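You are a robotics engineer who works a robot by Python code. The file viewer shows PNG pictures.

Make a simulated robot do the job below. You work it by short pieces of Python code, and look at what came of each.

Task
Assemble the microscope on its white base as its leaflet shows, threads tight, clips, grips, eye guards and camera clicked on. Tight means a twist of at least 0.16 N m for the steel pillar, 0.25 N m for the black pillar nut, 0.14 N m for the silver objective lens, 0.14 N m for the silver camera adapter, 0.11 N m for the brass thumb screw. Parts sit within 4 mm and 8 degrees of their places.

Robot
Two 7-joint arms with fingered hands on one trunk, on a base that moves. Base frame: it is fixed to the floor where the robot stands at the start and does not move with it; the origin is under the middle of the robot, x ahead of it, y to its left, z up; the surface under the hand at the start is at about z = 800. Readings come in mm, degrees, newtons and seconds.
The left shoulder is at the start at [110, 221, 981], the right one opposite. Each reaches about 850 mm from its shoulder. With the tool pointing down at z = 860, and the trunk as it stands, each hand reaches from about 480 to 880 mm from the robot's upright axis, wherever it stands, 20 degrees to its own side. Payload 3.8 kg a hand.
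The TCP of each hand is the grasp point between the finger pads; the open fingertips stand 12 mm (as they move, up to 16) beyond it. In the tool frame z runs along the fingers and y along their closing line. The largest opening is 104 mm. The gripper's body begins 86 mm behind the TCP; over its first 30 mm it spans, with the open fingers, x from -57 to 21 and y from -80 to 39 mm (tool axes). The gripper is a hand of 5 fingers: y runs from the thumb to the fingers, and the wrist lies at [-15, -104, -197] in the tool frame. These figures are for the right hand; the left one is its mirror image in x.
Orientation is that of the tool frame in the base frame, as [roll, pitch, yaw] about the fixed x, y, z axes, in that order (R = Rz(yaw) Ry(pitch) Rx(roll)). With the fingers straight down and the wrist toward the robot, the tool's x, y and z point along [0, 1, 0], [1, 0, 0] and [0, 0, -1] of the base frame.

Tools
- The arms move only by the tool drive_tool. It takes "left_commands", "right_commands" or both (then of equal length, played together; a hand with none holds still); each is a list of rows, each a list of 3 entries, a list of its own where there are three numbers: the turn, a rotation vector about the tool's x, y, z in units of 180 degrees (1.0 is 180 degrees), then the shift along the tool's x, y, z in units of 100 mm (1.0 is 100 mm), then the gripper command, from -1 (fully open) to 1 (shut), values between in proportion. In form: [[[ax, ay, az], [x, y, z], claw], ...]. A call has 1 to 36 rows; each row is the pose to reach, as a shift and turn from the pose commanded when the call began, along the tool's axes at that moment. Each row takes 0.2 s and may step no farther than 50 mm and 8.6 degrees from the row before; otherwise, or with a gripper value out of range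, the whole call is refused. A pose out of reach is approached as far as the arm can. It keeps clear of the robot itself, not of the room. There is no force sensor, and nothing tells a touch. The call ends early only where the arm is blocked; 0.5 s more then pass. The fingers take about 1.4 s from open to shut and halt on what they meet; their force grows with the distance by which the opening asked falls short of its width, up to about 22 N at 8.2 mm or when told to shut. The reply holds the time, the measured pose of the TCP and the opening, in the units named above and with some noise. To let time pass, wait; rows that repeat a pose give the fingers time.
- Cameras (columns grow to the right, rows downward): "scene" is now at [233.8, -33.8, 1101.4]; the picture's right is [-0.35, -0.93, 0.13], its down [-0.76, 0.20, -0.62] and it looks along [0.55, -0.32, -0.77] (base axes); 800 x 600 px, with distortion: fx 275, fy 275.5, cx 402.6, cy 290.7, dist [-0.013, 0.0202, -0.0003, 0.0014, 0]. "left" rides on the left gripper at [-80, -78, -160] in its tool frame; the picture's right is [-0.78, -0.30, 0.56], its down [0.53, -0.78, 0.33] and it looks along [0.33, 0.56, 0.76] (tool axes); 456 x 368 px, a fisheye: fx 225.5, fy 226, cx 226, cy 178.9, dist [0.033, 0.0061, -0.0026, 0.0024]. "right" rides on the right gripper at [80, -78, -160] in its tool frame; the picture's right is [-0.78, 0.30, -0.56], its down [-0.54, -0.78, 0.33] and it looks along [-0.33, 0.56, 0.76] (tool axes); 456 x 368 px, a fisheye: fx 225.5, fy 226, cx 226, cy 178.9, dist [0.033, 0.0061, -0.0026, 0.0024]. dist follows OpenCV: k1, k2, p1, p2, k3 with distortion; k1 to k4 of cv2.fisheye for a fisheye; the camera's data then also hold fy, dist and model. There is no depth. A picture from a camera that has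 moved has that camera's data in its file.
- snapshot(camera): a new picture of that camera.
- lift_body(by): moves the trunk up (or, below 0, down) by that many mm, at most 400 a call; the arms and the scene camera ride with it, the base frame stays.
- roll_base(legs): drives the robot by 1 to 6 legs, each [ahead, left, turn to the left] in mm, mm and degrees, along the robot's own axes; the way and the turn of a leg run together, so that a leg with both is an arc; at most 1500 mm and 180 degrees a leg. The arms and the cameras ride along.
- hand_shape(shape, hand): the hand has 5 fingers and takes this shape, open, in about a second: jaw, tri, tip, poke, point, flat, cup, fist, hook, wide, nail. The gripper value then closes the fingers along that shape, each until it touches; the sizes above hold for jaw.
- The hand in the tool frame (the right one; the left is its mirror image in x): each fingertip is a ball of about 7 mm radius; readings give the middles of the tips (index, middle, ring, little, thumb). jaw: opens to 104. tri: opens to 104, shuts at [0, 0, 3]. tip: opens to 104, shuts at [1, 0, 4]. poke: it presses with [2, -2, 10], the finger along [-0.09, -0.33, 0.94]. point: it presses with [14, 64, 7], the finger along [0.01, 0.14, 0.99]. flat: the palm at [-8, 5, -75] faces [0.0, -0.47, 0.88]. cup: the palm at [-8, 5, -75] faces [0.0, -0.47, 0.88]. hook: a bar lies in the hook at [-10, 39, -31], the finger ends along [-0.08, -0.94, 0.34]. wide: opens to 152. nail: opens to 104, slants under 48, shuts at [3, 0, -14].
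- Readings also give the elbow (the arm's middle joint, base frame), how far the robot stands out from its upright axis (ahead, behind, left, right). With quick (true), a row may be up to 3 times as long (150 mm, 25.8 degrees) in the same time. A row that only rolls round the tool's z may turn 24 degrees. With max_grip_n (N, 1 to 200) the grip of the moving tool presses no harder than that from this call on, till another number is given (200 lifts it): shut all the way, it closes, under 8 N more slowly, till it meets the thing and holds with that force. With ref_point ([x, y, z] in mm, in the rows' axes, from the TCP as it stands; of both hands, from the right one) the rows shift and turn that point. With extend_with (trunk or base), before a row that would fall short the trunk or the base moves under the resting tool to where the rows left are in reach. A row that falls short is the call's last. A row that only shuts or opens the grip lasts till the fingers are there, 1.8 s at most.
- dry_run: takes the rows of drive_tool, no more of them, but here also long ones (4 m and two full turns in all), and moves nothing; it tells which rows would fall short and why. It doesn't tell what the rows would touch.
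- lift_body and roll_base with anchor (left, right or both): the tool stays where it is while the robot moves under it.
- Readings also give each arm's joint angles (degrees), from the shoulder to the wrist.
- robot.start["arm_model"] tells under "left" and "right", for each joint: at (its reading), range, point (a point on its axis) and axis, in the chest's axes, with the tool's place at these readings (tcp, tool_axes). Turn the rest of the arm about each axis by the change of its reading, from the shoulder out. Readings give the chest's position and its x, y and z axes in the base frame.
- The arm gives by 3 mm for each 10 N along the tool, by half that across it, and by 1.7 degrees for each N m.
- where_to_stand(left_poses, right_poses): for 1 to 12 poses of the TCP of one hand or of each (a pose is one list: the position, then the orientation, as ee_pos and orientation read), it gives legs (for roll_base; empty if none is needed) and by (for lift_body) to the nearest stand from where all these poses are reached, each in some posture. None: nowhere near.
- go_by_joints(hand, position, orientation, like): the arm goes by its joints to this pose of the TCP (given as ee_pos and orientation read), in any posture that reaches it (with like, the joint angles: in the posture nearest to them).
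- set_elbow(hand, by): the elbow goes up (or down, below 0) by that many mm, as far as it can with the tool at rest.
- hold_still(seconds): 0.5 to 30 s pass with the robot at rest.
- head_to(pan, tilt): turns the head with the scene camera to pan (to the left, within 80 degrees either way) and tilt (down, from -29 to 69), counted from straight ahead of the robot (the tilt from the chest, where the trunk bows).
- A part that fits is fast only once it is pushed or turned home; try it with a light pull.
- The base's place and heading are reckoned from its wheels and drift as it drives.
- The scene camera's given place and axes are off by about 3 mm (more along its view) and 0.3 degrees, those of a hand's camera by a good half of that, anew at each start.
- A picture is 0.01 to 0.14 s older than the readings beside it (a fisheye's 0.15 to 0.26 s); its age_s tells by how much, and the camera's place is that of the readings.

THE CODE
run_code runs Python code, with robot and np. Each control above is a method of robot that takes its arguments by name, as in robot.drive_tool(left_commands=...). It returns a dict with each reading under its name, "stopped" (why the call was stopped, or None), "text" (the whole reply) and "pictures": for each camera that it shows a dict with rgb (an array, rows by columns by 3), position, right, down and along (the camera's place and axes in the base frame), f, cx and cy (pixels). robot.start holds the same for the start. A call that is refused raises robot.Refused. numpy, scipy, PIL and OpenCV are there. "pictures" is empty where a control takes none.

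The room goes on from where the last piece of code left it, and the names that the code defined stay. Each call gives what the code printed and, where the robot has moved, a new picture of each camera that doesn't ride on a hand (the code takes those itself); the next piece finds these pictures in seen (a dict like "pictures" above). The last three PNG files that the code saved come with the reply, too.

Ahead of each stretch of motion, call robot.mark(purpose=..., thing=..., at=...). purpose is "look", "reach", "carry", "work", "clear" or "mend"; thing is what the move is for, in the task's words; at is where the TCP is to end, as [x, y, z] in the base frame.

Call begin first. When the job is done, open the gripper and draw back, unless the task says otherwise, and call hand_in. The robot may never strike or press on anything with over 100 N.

Request:
begin()

```text
The code runs in /workdir/runs/start0.
t: 0.0
left_ee_pos: [469.2, 233.6, 1116.5]
left_orientation: [180.0, 0.0, 90.0]
left_finger_gap: 103.6
left_shape: jaw
left_fingertips: [[-5.8, 57.6, 2.0], [10.7, 59.1, 4.3], [28.0, 59.7, 0.5], [42.6, 57.1, -19.1], [0.2, -59.2, 1.3]]
left_joint angles: [134.1, 55.7, -54.7, 106.2, 89.2, -115.2, 47.9]
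left_elbow: [272.1, 451.8, 1070.6]
right_ee_pos: [410.7, -128.8, 1088.0]
right_orientation: [180.0, 0.0, 90.0]
right_finger_gap: 103.7
right_shape: jaw
right_fingertips: [[5.6, 58.6, 3.4], [-10.9, 59.2, 3.9], [-28.8, 59.3, 0.0], [-43.0, 56.8, -19.2], [-0.7, -58.8, 2.2]]
right_joint angles: [139.1, 46.4, -58.3, 118.1, 97.0, -115.2, 71.6]
right_elbow: [292.3, -417.1, 1095.2]
trunk travel left (down, up): [-84.0, 373.0]
robot x, y, heading: [-3.6, -2.3, 0.1]
stands out: [546.0, 360.0, 527.0, 489.0]
chest position: [71.7, -0.1, 994.9]
chest axes: [[0.9356, 0.0, -0.353], [0.0, 1.0, 0.0], [0.353, 0.0, 0.9356]]
head pan, tilt: [-22.2, 31.7]
at 0 s; pictures: scene
```

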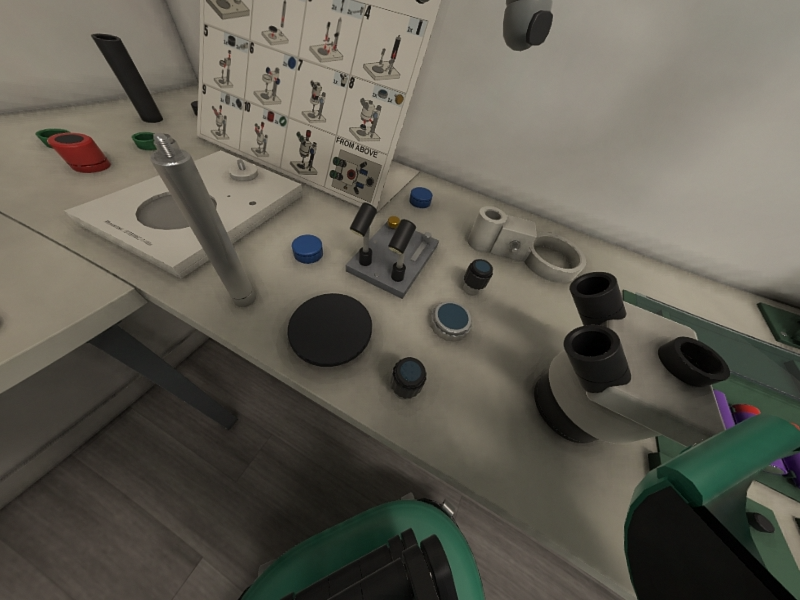

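```python
import numpy as np, cv2, json, os
from PIL import Image
print(robot.start.keys())
for k,v in robot.start.items():
    if k not in ('pictures','text'): print(k, v)
p=robot.start['pictures']['scene']
print({k:(v if k!='rgb' else v.shape) for k,v in p.items()})
for c in ['left','right','scene']:
    r=robot.snapshot(camera=c)
    pp=r['pictures'][c]
    print({k:(v if k!='rgb' else v.shape) for k,v in pp.items()})
    im=Image.fromarray(pp['rgb']); im=im.resize((im.width*2,im.height*2),Image.LANCZOS); im.save(f'{c}.png')
print(os.getcwd(), os.listdir('.'))
```

```text
dict_keys(['stopped', 'text', 't', 'left_ee_pos', 'left_orientation', 'left_finger_gap', 'left_shape', 'left_fingertips', 'left_joint angles', 'left_elbow', 'right_ee_pos', 'right_orientation', 'right_finger_gap', 'right_shape', 'right_fingertips', 'right_joint angles', 'right_elbow', 'trunk travel left (down, up)', 'robot x, y, heading', 'stands out', 'chest position', 'chest axes', 'head pan, tilt', 'pictures', 'arm_model'])
stopped None
t 0.0
left_ee_pos [469.2, 233.6, 1116.5]
left_orientation [180.0, 0.0, 90.0]
left_finger_gap 103.6
left_shape jaw
left_fingertips [[-5.8, 57.6, 2.0], [10.7, 59.1, 4.3], [28.0, 59.7, 0.5], [42.6, 57.1, -19.1], [0.2, -59.2, 1.3]]
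left_joint angles [134.1, 55.7, -54.7, 106.2, 89.2, -115.2, 47.9]
left_elbow [272.1, 451.8, 1070.6]
right_ee_pos [410.7, -128.8, 1088.0]
right_orientation [180.0, 0.0, 90.0]
right_finger_gap 103.7
right_shape jaw
right_fingertips [[5.6, 58.6, 3.4], [-10.9, 59.2, 3.9], [-28.8, 59.3, 0.0], [-43.0, 56.8, -19.2], [-0.7, -58.8, 2.2]]
right_joint angles [139.1, 46.4, -58.3, 118.1, 97.0, -115.2, 71.6]
right_elbow [292.3, -417.1, 1095.2]
trunk travel left (down, up) [-84.0, 373.0]
robot x, y, heading [-3.6, -2.3, 0.1]
stands out [546.0, 360.0, 527.0, 489.0]
chest position [71.7, -0.1, 994.9]
chest axes [[0.9356, 0.0, -0.353], [0.0, 1.0, 0.0], [0.353, 0.0, 0.9356]]
head pan, tilt [-22.2, 31.7]
arm_model {'left': {'at': [134.13, 55.74, -54.68, 106.21, 89.15, -115.17, 47.91], 'range': [[-66.0, 170.0], [-23.0, 147.0], [-147.0, 147.0], [2.0, 144.0], [-164.0, 164.0], [-115.0, 115.0], [-172.0, 172.0]], 'point': [[39.6, 152.1, 0.2], [39.6, 221.1, 0.2], [75.0, 293.5, 34.5], [159.9, 448.8, 140.8], [168.4, 398.0, 236.9], [160.6, 248.2, 402.0], [207.1, 248.2, 372.6]], 'axis': [[0.0, -1.0, 0.0], [-0.6966, 0.0, 0.7175], [-0.4039, -0.8265, -0.3921], [0.9112, -0.3255, -0.2525], [0.0349, 0.6717, -0.74], [-0.3969, -0.6702, -0.6271], [-0.845, -0.0001, 0.5348]], 'slides': [False, False, False, False, False, False, False], 'tcp': [328.0, 233.2, 254.3], 'tool_axes': [[0.0, 1.0, 0.0001], [0.9356, 0.0, 0.3529], [0.3529, 0.0001, -0.9356]]}, 'right': {'at': [139.06, 46.44, -58.32, 118.15, 97.04, -115.17, 71.6], 'range': [[-66.0, 170.0], [-23.0, 147.0], [-147.0, 147.0], [2.0, 144.0], [-164.0, 164.0], [-115.0, 115.0], [-172.0, 172.0]], 'point': [[39.6, -152.1, 0.2], [39.6, -221.1, 0.2], [79.1, -284.6, 45.8], [171.6, -415.4, 176.2], [161.8, -336.0, 250.2], [115.7, -144.4, 354.7], [162.2, -144.4, 325.3]], 'axis':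 [[0.0, -1.0, 0.0], [0.7556, 0.0, -0.655], [0.4514, -0.7246, 0.5207], [-0.8923, -0.3619, 0.2698], [-0.2067, 0.8589, 0.4685], [0.5077, -0.3152, 0.8018], [0.8449, 0.0, -0.535]], 'slides': [False, False, False, False, False, False, False], 'tcp': [283.0, -129.4, 207.0], 'tool_axes': [[-0.0003, 1.0, -0.0005], [0.9357, 0.0005, 0.3528], [0.3528, -0.0003, -0.9357]]}}
{'position': array([ 233.8,  -33.8, 1101.4]), 'right': array([-0.353 , -0.9261,  0.1332]), 'down': array([-0.7553,  0.198 , -0.6248]), 'along': array([ 0.5522, -0.3212, -0.7694]), 'f': 275.0, 'cx': 402.6, 'cy': 290.7, 'fy': 275.5, 'dist': array([-0.013 ,  0.0202, -0.0003,  0.0014,  0.    ]), 'model': 'radial', 'age_s': 0.119, 'rgb': (600, 800, 3)}
{'position': array([ 393. ,  154.8, 1276. ]), 'right': array([-0.2949, -0.7755, -0.5583]), 'down': array([-0.7763,  0.535 , -0.3333]), 'along': array([ 0.5571,  0.3351, -0.7598]), 'f': 225.5, 'cx': 226.0, 'cy': 178.9, 'fy': 226.0, 'dist': array([ 0.033 ,  0.0061, -0.0026,  0.0024]), 'model': 'fisheye', 'age_s': 0.239, 'rgb': (368, 456, 3)}
{'position': array([ 332. ,  -48.9, 1247.5]), 'right': array([ 0.2971, -0.7757,  0.5569]), 'down': array([-0.7763, -0.5358, -0.3322]), 'along': array([ 0.556 , -0.3335, -0.7612]), 'f': 225.5, 'cx': 226.0, 'cy': 178.9, 'fy': 226.0, 'dist': array([ 0.033 ,  0.0061, -0.0026,  0.0024]), 'model': 'fisheye', 'age_s': 0.211, 'rgb': (368, 456, 3)}
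{'position': array([ 233.8,  -33.8, 1101.4]), 'right': array([-0.353 , -0.9261,  0.1332]), 'down': array([-0.7553,  0.198 , -0.6248]), 'along': array([ 0.5522, -0.3212, -0.7694]), 'f': 275.0, 'cx': 402.6, 'cy': 290.7, 'fy': 275.5, 'dist': array([-0.013 ,  0.0202, -0.0003,  0.0014,  0.    ]), 'model': 'radial', 'age_s': 0.119, 'rgb': (600, 800, 3)}
/workdir/runs/start0 ['now.json', '.link', '.new', '.mark', 'scene.png', '.shown', 'printed.txt', 'left.png', 'pics', 'right.png']
at 0 s; pictures: left.png, right.png, scene.png
```

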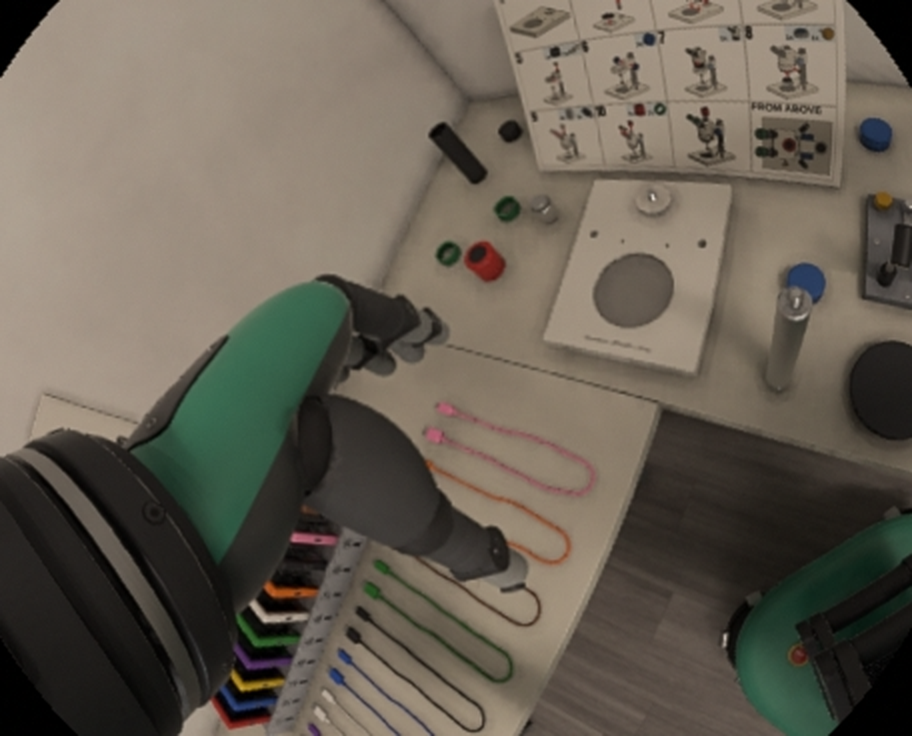

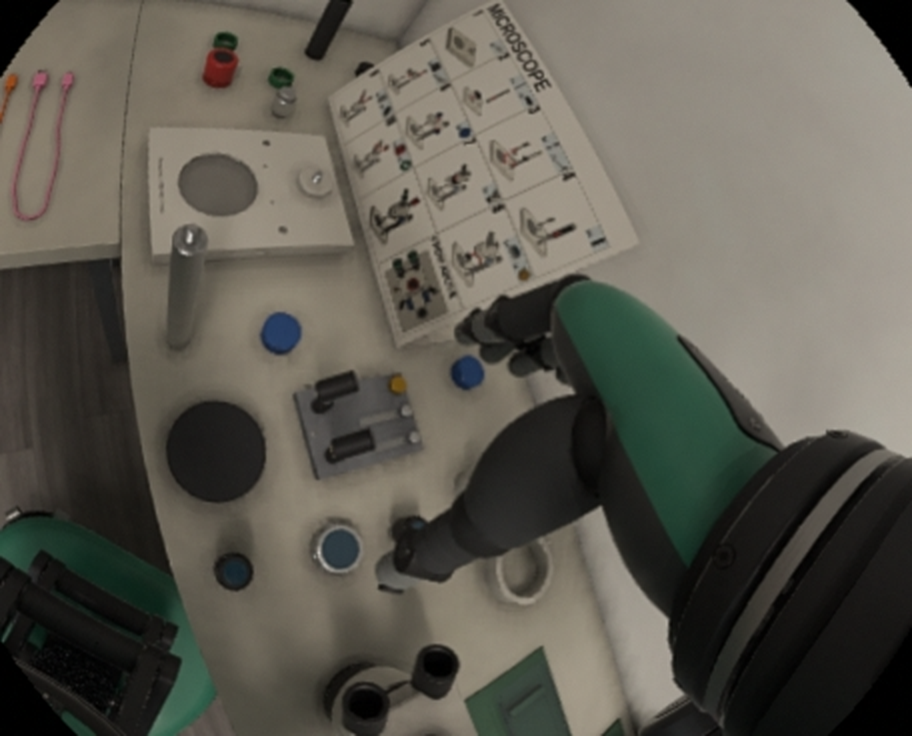

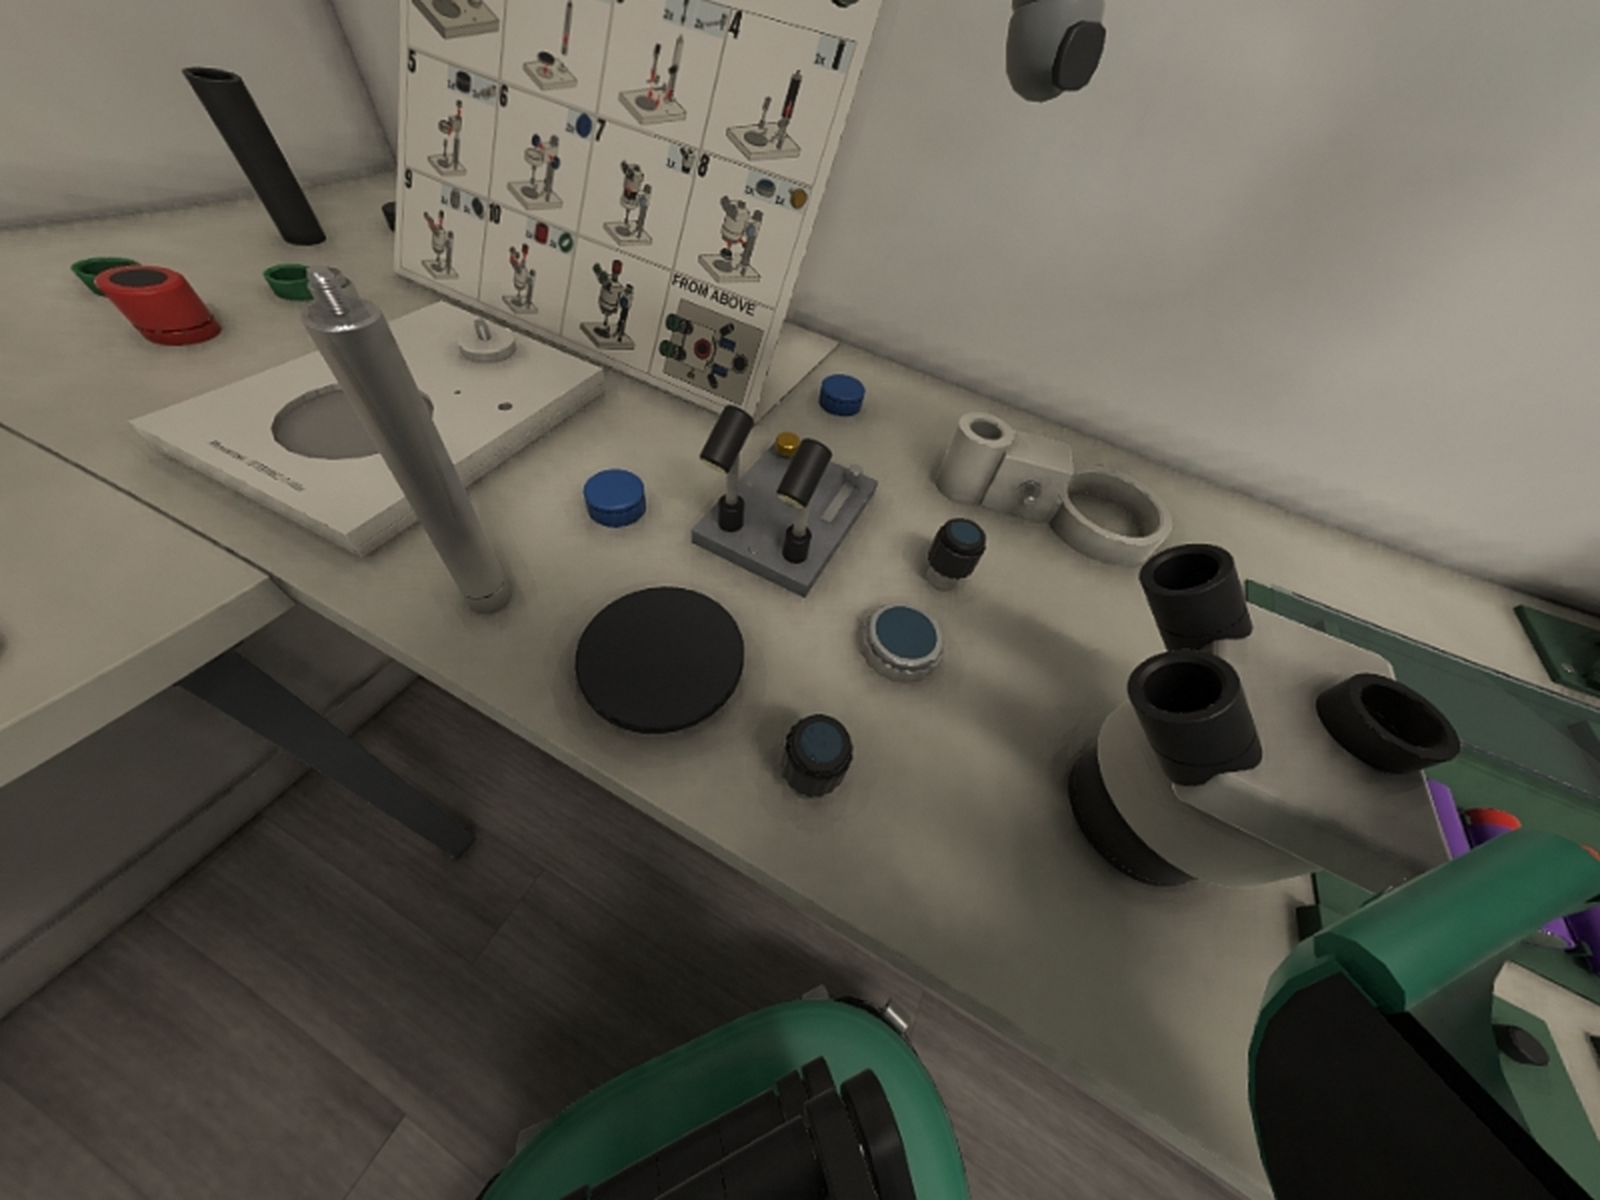

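```python
helpers = r'''
import numpy as np, cv2, pickle, os, time
from PIL import Image, ImageDraw
from scipy.spatial.transform import Rotation as Rot, Slerp
from scipy.optimize import least_squares
np.set_printoptions(precision=2, suppress=True, linewidth=160)
def Rm(p): return np.array([p['right'],p['down'],p['along']],float)
def Kof(p): return np.array([[p['f'],0,p['cx']],[0,p.get('fy',p['f']),p['cy']],[0,0,1.]])
def orth(M):
    u,s,vt=np.linalg.svd(M); return u@vt
def proj(p,P):
    P=np.asarray(P,float); sh=P.shape[:-1]
    c=(P.reshape(-1,3)-p['position'])@orth(Rm(p)).T
    d=np.array(p['dist'],float)
    if p['model']=='fisheye':
        r=np.hypot(c[:,0],c[:,1]); th=np.arctan2(r,c[:,2])
        td=th*(1+d[0]*th**2+d[1]*th**4+d[2]*th**6+d[3]*th**8)
        s=td/np.maximum(r,1e-9); x=c[:,0]*s; y=c[:,1]*s
    else:
        z=np.maximum(c[:,2],1e-3); a=c[:,0]/z; b=c[:,1]/z; r2=a*a+b*b
        k=1+d[0]*r2+d[1]*r2**2+d[4]*r2**3
        x=a*k+2*d[2]*a*b+d[3]*(r2+2*a*a); y=b*k+d[2]*(r2+2*b*b)+2*d[3]*a*b
    return np.stack([x*p['f']+p['cx'],y*p['fy']+p['cy']],-1).reshape(sh+(2,))
def ray(p,uv):
    uv=np.asarray(uv,float); sh=uv.shape[:-1]; q=uv.reshape(-1,2)
    x=(q[:,0]-p['cx'])/p['f']; y=(q[:,1]-p['cy'])/p['fy']; d=np.array(p['dist'],float)
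    if p['model']=='fisheye':
        td=np.hypot(x,y); th=td.copy()
        for i in range(12):
            th=th-(th*(1+d[0]*th**2+d[1]*th**4+d[2]*th**6+d[3]*th**8)-td)/(1+3*d[0]*th**2+5*d[1]*th**4+7*d[2]*th**6+9*d[3]*th**8)
        s=np.sin(th)/np.maximum(td,1e-9); c=np.stack([x*s,y*s,np.cos(th)],-1)
    else:
        a=x.copy(); b=y.copy()
        for i in range(60):
            r2=a*a+b*b; k=1+d[0]*r2+d[1]*r2**2+d[4]*r2**3
            a2=(x-2*d[2]*a*b-d[3]*(r2+2*a*a))/k; b2=(y-d[2]*(r2+2*b*b)-2*d[3]*a*b)/k
            a=0.5*(a+a2); b=0.5*(b+b2)
        c=np.stack([a,b,np.ones_like(a)],-1); c/=np.linalg.norm(c,axis=1,keepdims=True)
    return (c@orth(Rm(p))).reshape(sh+(3,))
def onz(p,uv,z):
    r=ray(p,uv); t=(z-p['position'][2])/r[...,2]; return p['position']+r*t[...,None]
def tri(obs):
    A=np.zeros((3,3)); b=np.zeros(3)
    for p,uv in obs:
        r=ray(p,uv); M=np.eye(3)-np.outer(r,r); A+=M; b+=M@p['position']
    X=np.linalg.solve(A,b)
    return X,[np.round(proj(p,X)-np.array(uv),1).tolist() for p,uv in obs]
def gam(a,g=1.0,gain=1.0):
    return np.clip(255*((a.astype(np.float32)/255)*gain)**g,0,255).astype(np.uint8)
def crop(p,box,s=4,name=None,g=1.0,gain=1.0,grid=10,marks=None,lines=None):
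    x0,y0,x1,y1=[int(v) for v in box]
    rgb=p['rgb']
    M=np.array([[s,0,-x0*s+ (s-1)/2],[0,s,-y0*s+(s-1)/2]],float)
    a=cv2.warpAffine(rgb.astype(np.float32),M,((x1-x0)*s,(y1-y0)*s),flags=cv2.INTER_CUBIC)
    a=gam(np.clip(a,0,255),g,gain)
    im=Image.fromarray(a); d=ImageDraw.Draw(im)
    T=lambda u,v:((u-x0)*s+(s-1)/2,(v-y0)*s+(s-1)/2)
    if grid:
        for u in range((x0//grid+1)*grid,x1,grid):
            X,_=T(u,0); d.line([(X,0),(X,6)],fill=(255,255,0)); d.line([(X,im.height-6),(X,im.height)],fill=(255,255,0))
            if s*grid>=30 or u%(2*grid)==0: d.text((X-8,8),str(u),fill=(255,255,0))
        for v in range((y0//grid+1)*grid,y1,grid):
            _,Y=T(0,v); d.line([(0,Y),(6,Y)],fill=(255,255,0)); d.line([(im.width-6,Y),(im.width,Y)],fill=(255,255,0)); d.text((8,Y-5),str(v),fill=(255,255,0))
    if marks is not None:
        for m in marks:
            X,Y=T(*m[:2]); d.line([(X-4,Y),(X+4,Y)],fill=(255,0,255)); d.line([(X,Y-4),(X,Y+4)],fill=(255,0,255))
    if lines is not None:
        cols=[(255,0,0),(0,255,0),(0,255,255),(255,0,255),(255,255,0),(255,128,0)]
        for i,L in enumerate(lines):
            uv=proj(p,np.asarray(L,float))
            for q in uv:
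                X,Y=T(*q); d.rectangle([X-.5,Y-.5,X+.5,Y+.5],fill=cols[i%6])
    if name: im.save(name)
    return im
def circ(c,r,n=(0,0,1),N=48):
    n=np.array(n,float); n/=np.linalg.norm(n); a=np.cross(n,[1,0,0] if abs(n[0])<.9 else [0,1,0]); a/=np.linalg.norm(a); b=np.cross(n,a)
    t=np.linspace(0,2*np.pi,N,endpoint=False)[:,None]
    return np.array(c,float)+r*(np.cos(t)*a+np.sin(t)*b)
def seg(a,b,N=30): return np.linspace(np.array(a,float),np.array(b,float),N)
def planeview(p,O,U,V,w,h,s,g=1.0,gain=1.0):
    u,v=np.meshgrid(np.arange(int(w*s))/s,np.arange(int(h*s))/s)
    P=np.array(O,float)+u[...,None]*np.array(U,float)+v[...,None]*np.array(V,float)
    m=proj(p,P).astype(np.float32)
    a=cv2.remap(p['rgb'].astype(np.float32),m[...,0],m[...,1],cv2.INTER_CUBIC)
    return gam(np.clip(a,0,255),g,gain)
def topview(p,x0,x1,y0,y1,z,s=2,name=None,g=1.0,gain=1.0,grid=20):
    a=planeview(p,[x1,y1,z],[0,-1,0],[-1,0,0],y1-y0,x1-x0,s,g,gain)
    im=Image.fromarray(a); d=ImageDraw.Draw(im)
    if grid:
        for y in range(int(y0//grid+1)*grid,int(y1),grid):
            X=(y1-y)*s; d.line([(X,0),(X,6)],fill=(255,255,0)); d.text((X-8,8),str(y),fill=(255,255,0))
            for x in range(int(x0//grid+1)*grid,int(x1),grid):
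                Y=(x1-x)*s; d.point([(X,Y),(X+1,Y),(X,Y+1),(X-1,Y),(X,Y-1)],fill=(255,0,255))
        for x in range(int(x0//grid+1)*grid,int(x1),grid):
            Y=(x1-x)*s; d.line([(0,Y),(6,Y)],fill=(255,255,0)); d.text((8,Y-5),str(x),fill=(255,255,0))
    if name: im.save(name)
    return im
def vcam(p,target,fov=20,N=800,name=None,g=1.0,gain=1.0,lines=None,up=(0,0,1)):
    a=np.array(target,float)-p['position']; a/=np.linalg.norm(a); r=np.cross(a,up); r/=np.linalg.norm(r); d=np.cross(a,r)
    f=N/2/np.tan(np.radians(fov/2))
    u,v=np.meshgrid(np.arange(N)-N/2,np.arange(N)-N/2)
    P=p['position']+a*f+u[...,None]*r+v[...,None]*d
    m=proj(p,P).astype(np.float32)
    img=np.clip(cv2.remap(p['rgb'].astype(np.float32),m[...,0],m[...,1],cv2.INTER_CUBIC),0,255)
    q=dict(rgb=img,position=p['position'],right=r,down=d,along=a,f=f,fy=f,cx=N/2,cy=N/2,dist=np.zeros(5),model='radial')
    im=Image.fromarray(gam(img,g,gain))
    if lines is not None:
        dr=ImageDraw.Draw(im); cols=[(255,0,0),(0,255,0),(0,255,255),(255,0,255),(255,255,0),(255,128,0)]
        for i,L in enumerate(lines):
            for X,Y in proj(q,np.asarray(L,float)): dr.rectangle([X-.5,Y-.5,X+.5,Y+.5],fill=cols[i%6])
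    if name: im.save(name)
    q['im']=im
    return q
def cat(ims,name,cols=None):
    ims=[i if isinstance(i,Image.Image) else Image.fromarray(i) for i in ims]
    cols=cols or len(ims); w=max(i.width for i in ims); h=max(i.height for i in ims); rows=(len(ims)+cols-1)//cols
    o=Image.new('RGB',(w*cols,h*rows))
    for k,i in enumerate(ims): o.paste(i,((k%cols)*w,(k//cols)*h))
    o.save(name); return o
'''
open('helpers.py','w').write(helpers); exec(helpers)
PICS={}
def snap(c,key=None,n=1):
    global last
    r=robot.snapshot(camera=c); p=dict(r['pictures'][c])
    if n>1:
        acc=p['rgb'].astype(np.float32)
        for i in range(n-1): acc+=robot.snapshot(camera=c)['pictures'][c]['rgb']
        p['rgb']=acc/n
    if key: PICS[key]=p
    return p
a=snap('scene','s0'); b=snap('scene')
print('diff',np.abs(a['rgb'].astype(float)-b['rgb']).mean(), np.abs(a['rgb'].astype(float)-robot.start['pictures']['scene']['rgb']).mean())
snap('left','l0'); snap('right','r0')
print(robot.snapshot(camera='left')['text'])
robot.mark(purpose='look',thing='leaflet',at=[410.7,-128.8,1088.0])
r=robot.head_to(pan=20,tilt=12)
print(r['text'])
p=snap('scene','s1')
print({k:v for k,v in p.items() if k!='rgb'})
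```

```text
diff 0.8002583333333333 0.7996166666666666
taken
t: 1.5
left_ee_pos: [469.2, 233.6, 1116.5]
left_orientation: [180.0, 0.0, 90.0]
left_finger_gap: 103.6
left_shape: jaw
left_fingertips: [[-5.8, 57.6, 2.0], [10.7, 59.1, 4.3], [28.0, 59.7, 0.5], [42.6, 57.1, -19.1], [0.2, -59.2, 1.3]]
left_joint angles: [134.1, 55.7, -54.7, 106.2, 89.2, -115.2, 47.9]
left_elbow: [272.1, 451.8, 1070.6]
right_ee_pos: [410.7, -128.9, 1088.0]
right_orientation: [180.0, 0.0, 90.0]
right_finger_gap: 103.7
right_shape: jaw
right_fingertips: [[5.6, 58.6, 3.4], [-10.9, 59.2, 3.9], [-28.8, 59.3, 0.0], [-43.0, 56.8, -19.2], [-0.7, -58.8, 2.2]]
right_joint angles: [139.1, 46.4, -58.3, 118.1, 97.0, -115.2, 71.6]
right_elbow: [292.3, -417.1, 1095.2]
trunk travel left (down, up): [-84.0, 373.0]
robot x, y, heading: [-3.6, -2.3, 0.1]
stands out: [546.0, 360.0, 527.0, 489.0]
chest position: [71.7, -0.1, 994.9]
chest axes: [[0.9356, 0.0, -0.353], [0.0, 1.0, 0.0], [0.353, 0.0, 0.9356]]
head pan, tilt: [20.0, 12.1]
{'position': array([ 249.2,   31.9, 1129.4]), 'right': array([ 0.32, -0.94, -0.12]), 'down': array([-0.53, -0.07, -0.85]), 'along': array([ 0.79,  0.33, -0.52]), 'f': 275.0, 'cx': 402.6, 'cy': 290.7, 'fy': 275.5, 'dist': array([-0.01,  0.02, -0.  ,  0.  ,  0.  ]), 'model': 'radial', 'age_s': 0.103}
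at 1 s; pictures: scene
```

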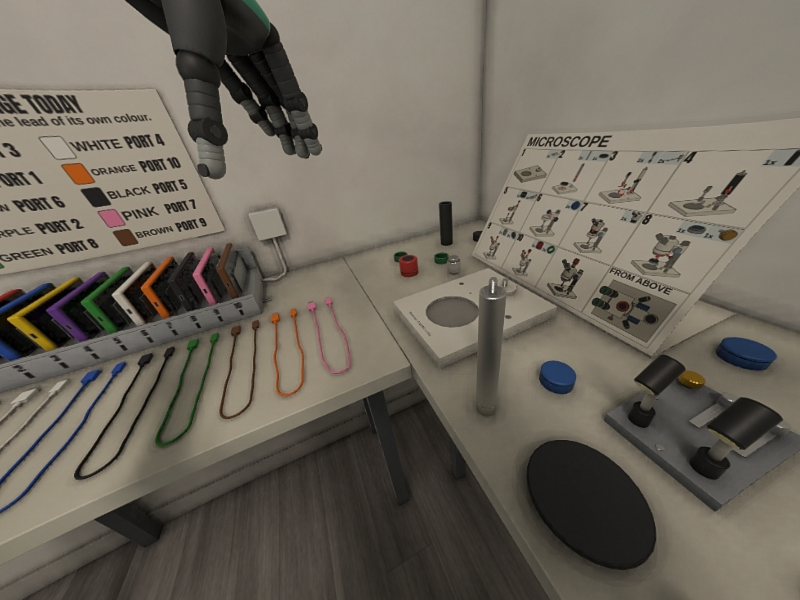

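```python
p=snap('scene','s1',n=6)
topview(PICS['s0'],100,900,-600,600,800,s=1,name='t0.png',grid=50,g=0.8)
topview(PICS['s1'],100,900,-400,800,800,s=1,name='t1.png',grid=50,g=0.8)
crop(p,(460,100,800,370),s=4,name='c.png',g=0.8)
```

```text
at 1 s; pictures: t0.png, t1.png, c.png
```

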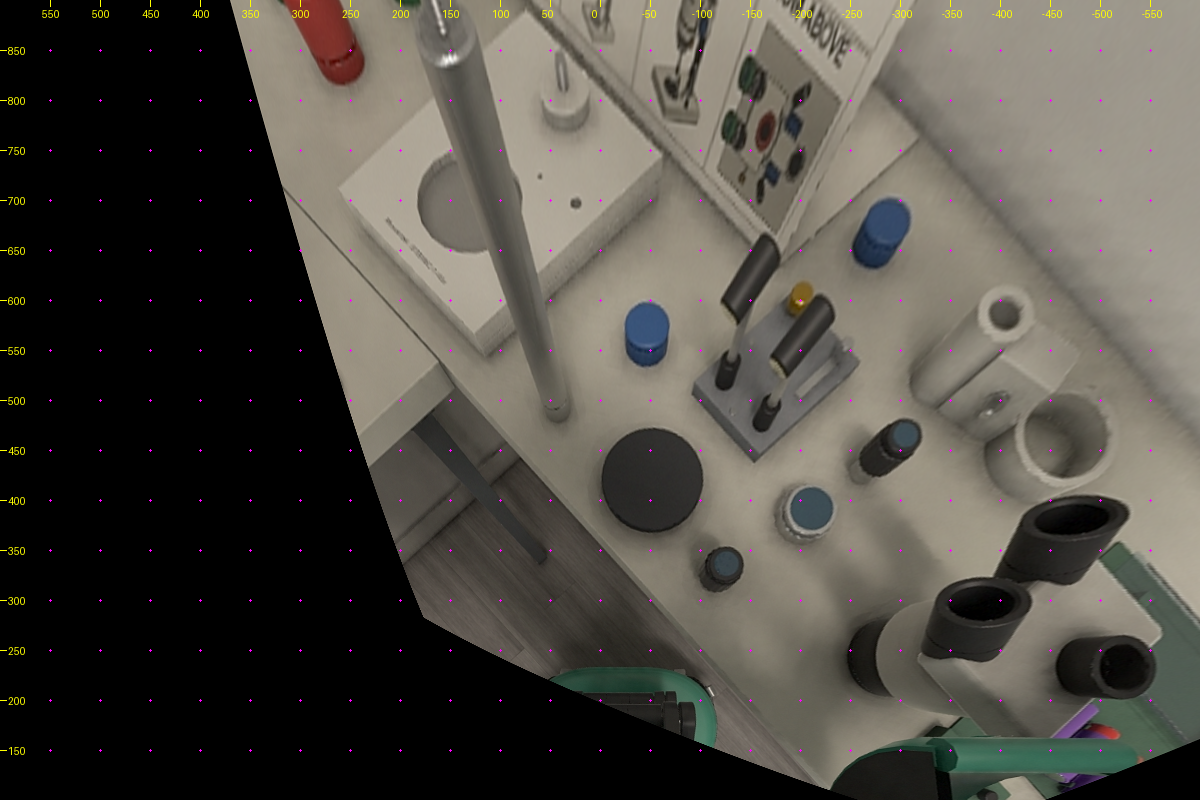

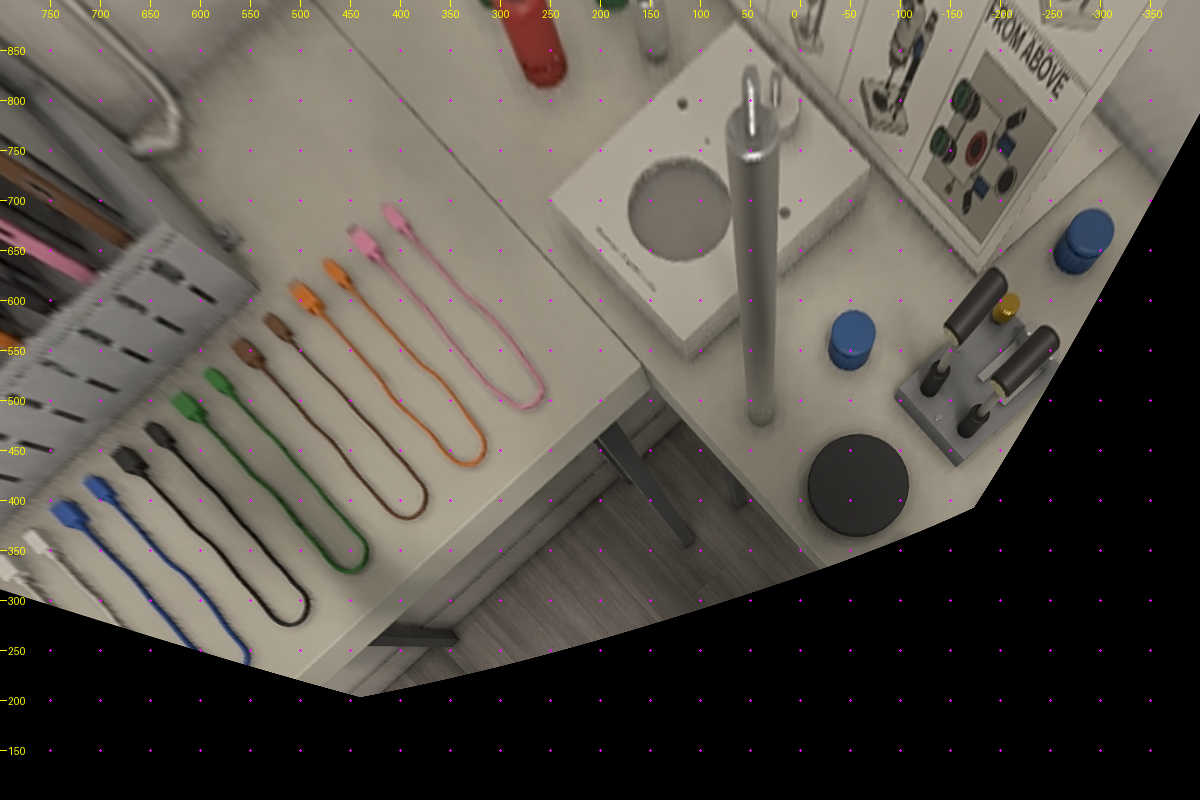

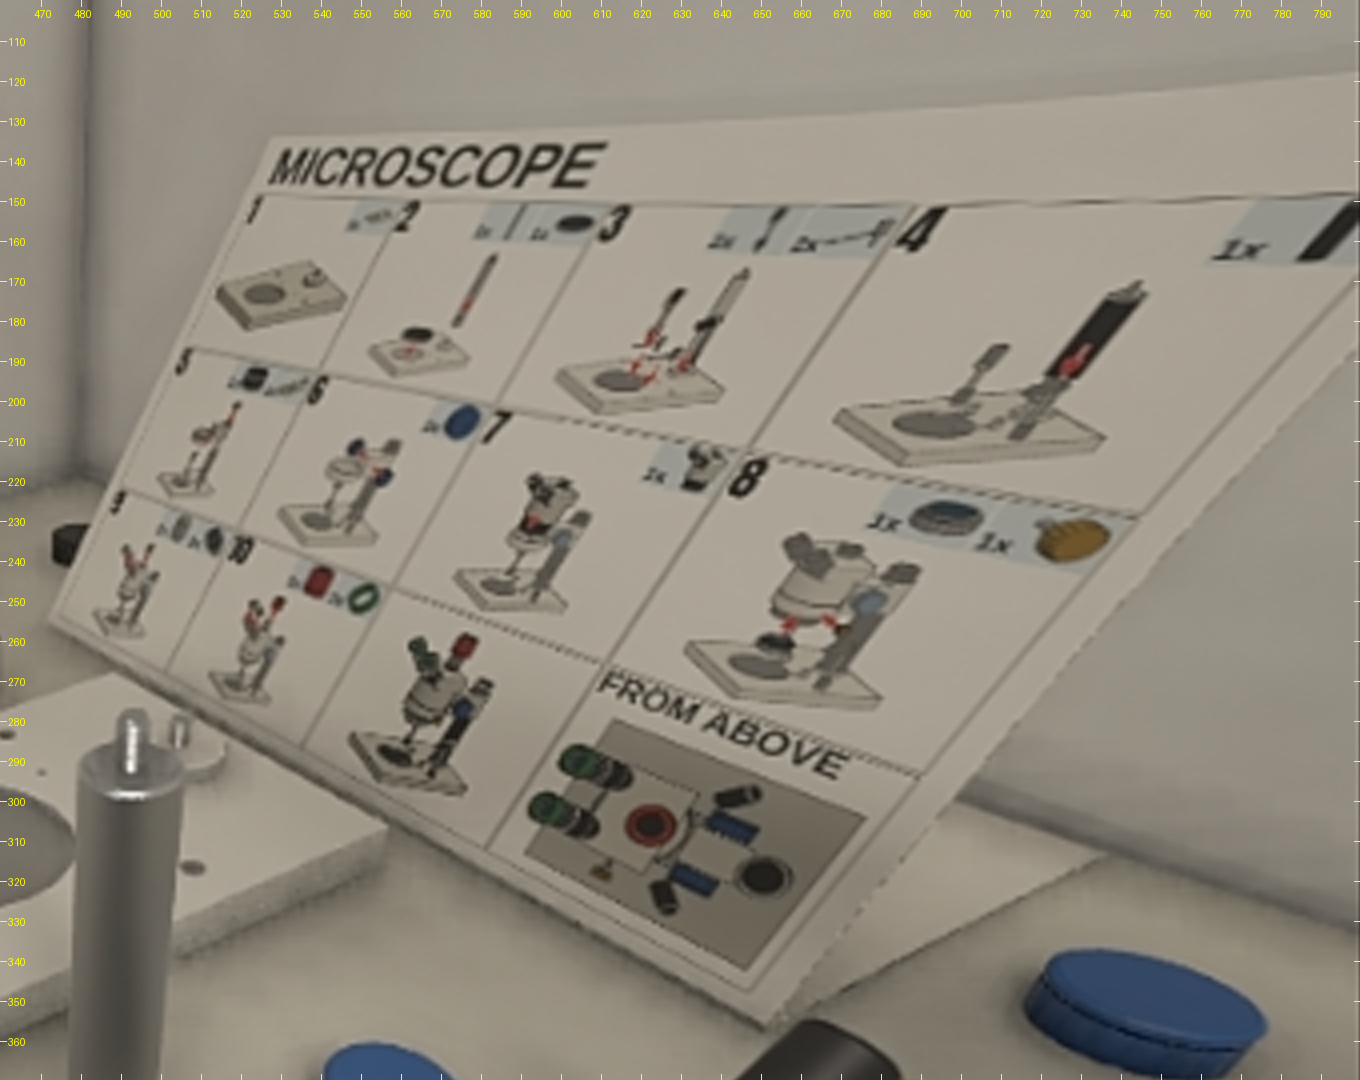

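```python
s0,s1,l0,r0=[PICS[k] for k in ('s0','s1','l0','r0')]
# leaflet corners
BL=tri([(s1,(471.5,255.5)),(s0,(197.5,136.5)),(l0,(269.5,85)),(r0,(164,49))]);print(BL)
BR=tri([(s1,(651,357)),(s0,(375,209)),(l0,(420,93)),(r0,(198,173.5))]);print(BR)
TL=tri([(s1,(527,134)),(r0,(251,0))]);print(TL)
BLp=BL[0];BRp=BR[0]
U=(BRp-BLp);U[2]=0;W=np.linalg.norm(U);U/=W
V=BLp-TL[0];V-=U*(V@U);H=np.linalg.norm(V);V/=H
print(U,V,W,H,np.degrees(np.arctan2(U[1],U[0])))
O=BLp-V*H
LF=(O,U,V,W,H)
Image.fromarray(planeview(s1,O-10*U-10*V,U,V,W+20,H+20,3.5,g=0.9,gain=1.3)).save('a.png')
Image.fromarray(planeview(s0,O-10*U-10*V,U,V,W+20,H+20,3.5,g=0.9,gain=1.3)).save('b.png')
```

```text
(array([936.67, 113.08, 804.1 ]), [[-0.7, -0.1], [0.5, 1.0], [0.7, 0.1], [0.5, -0.7]])
(array([ 620.55, -169.91,  809.79]), [[-2.5, -3.8], [-0.5, 3.5], [1.4, 0.1], [1.0, -0.4]])
(array([1017.58,   -2.14, 1068.99]), [[1.4, 0.7], [-0.5, -1.2]])
[-0.75 -0.67  0.  ] [-0.31  0.35 -0.88] 424.2873371469328 299.52442315718514 -138.1646052611819
at 1 s; pictures: a.png, b.png
```

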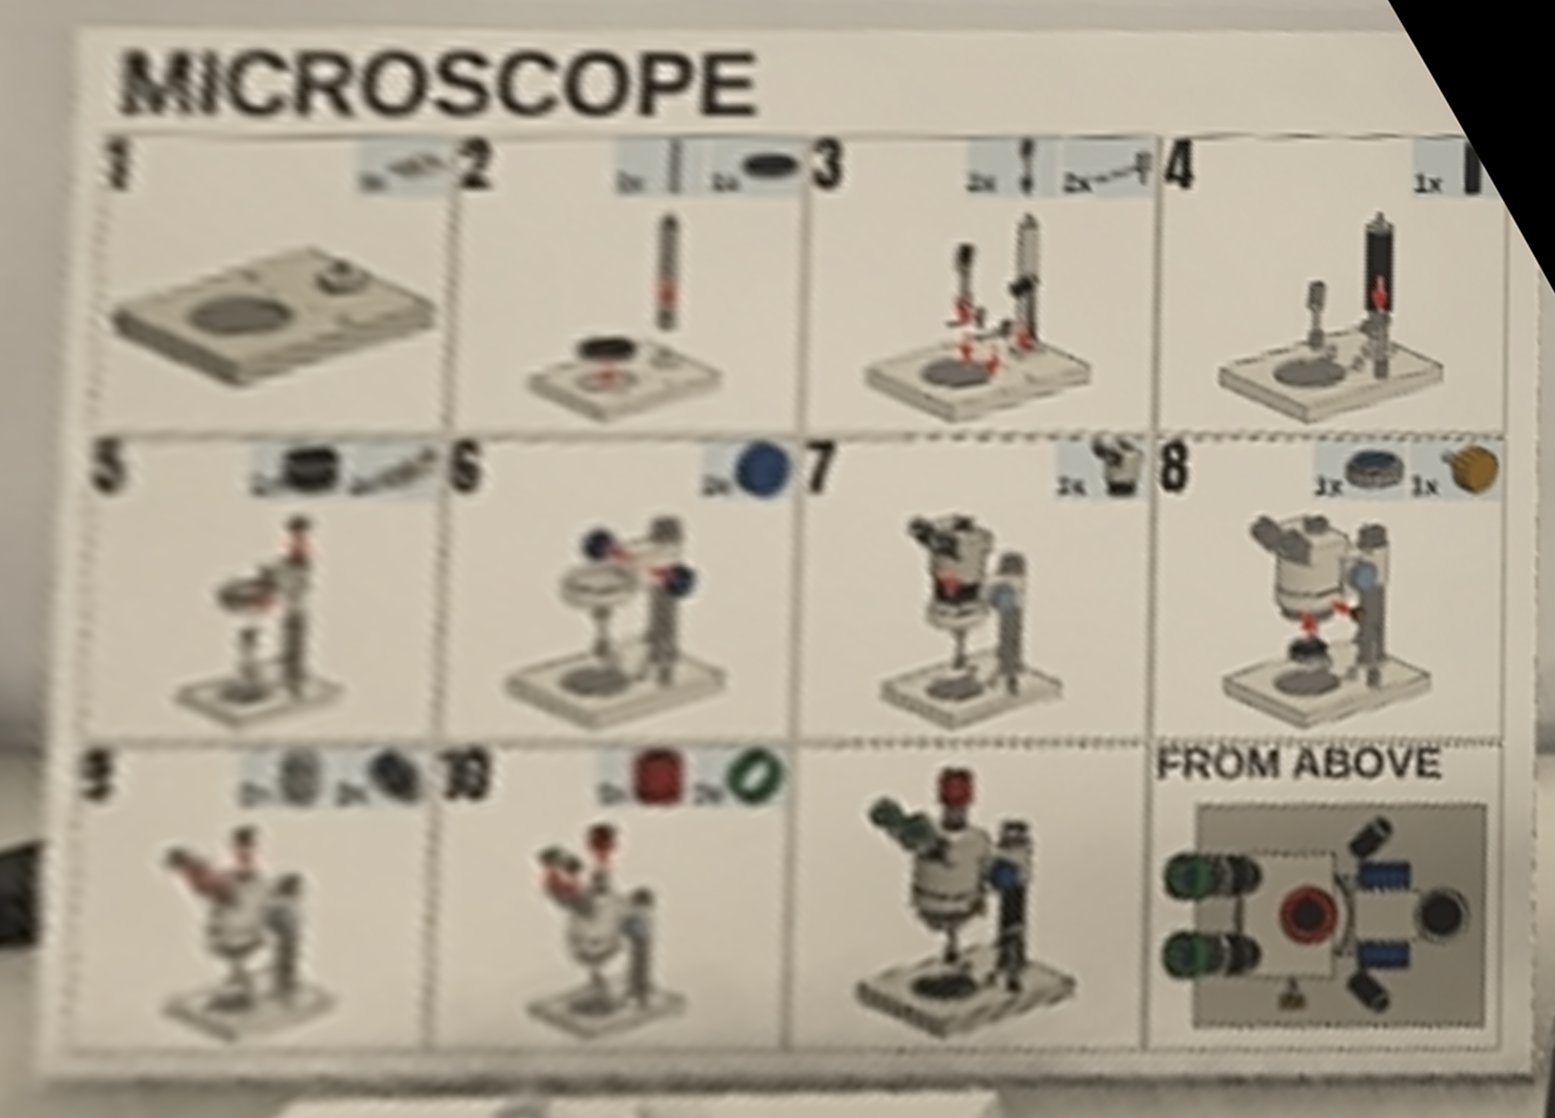

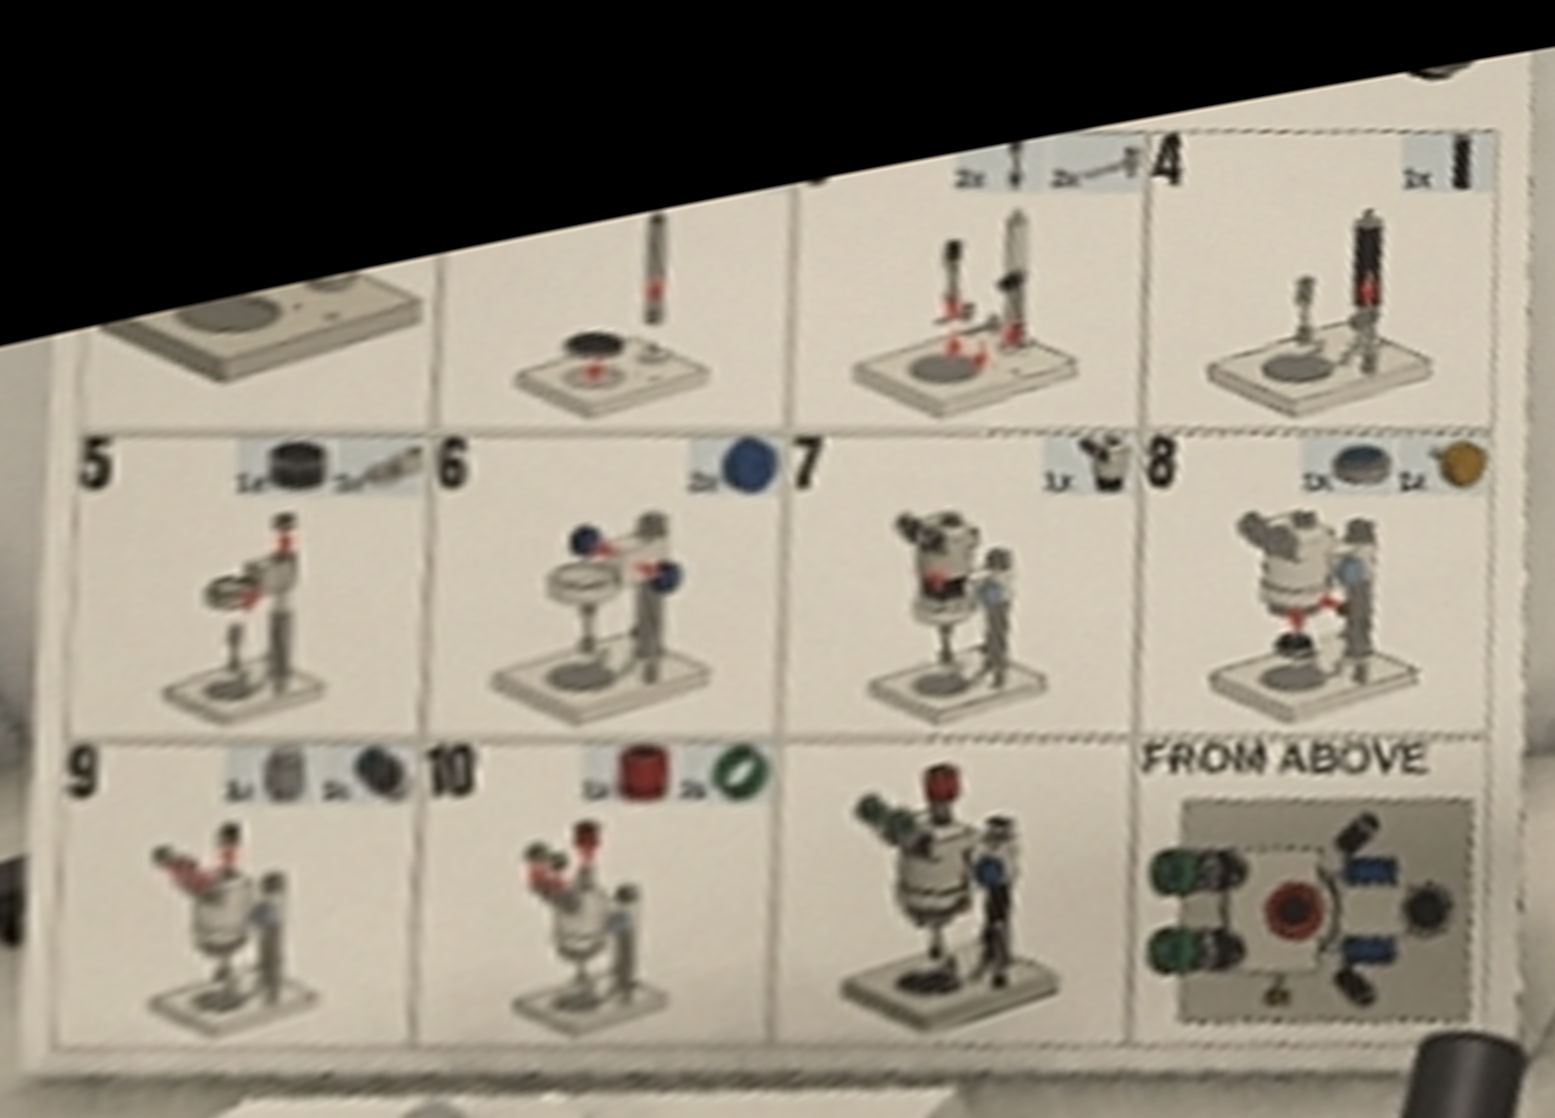

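```python
crop(s0,(330,170,600,350),s=6,name='a.png',g=0.75)
crop(s0,(520,250,760,460),s=6,name='b.png',g=0.6)
crop(s1,(590,325,800,515),s=7,name='c.png',g=0.75)
```

```text
at 1 s; pictures: a.png, b.png, c.png
```

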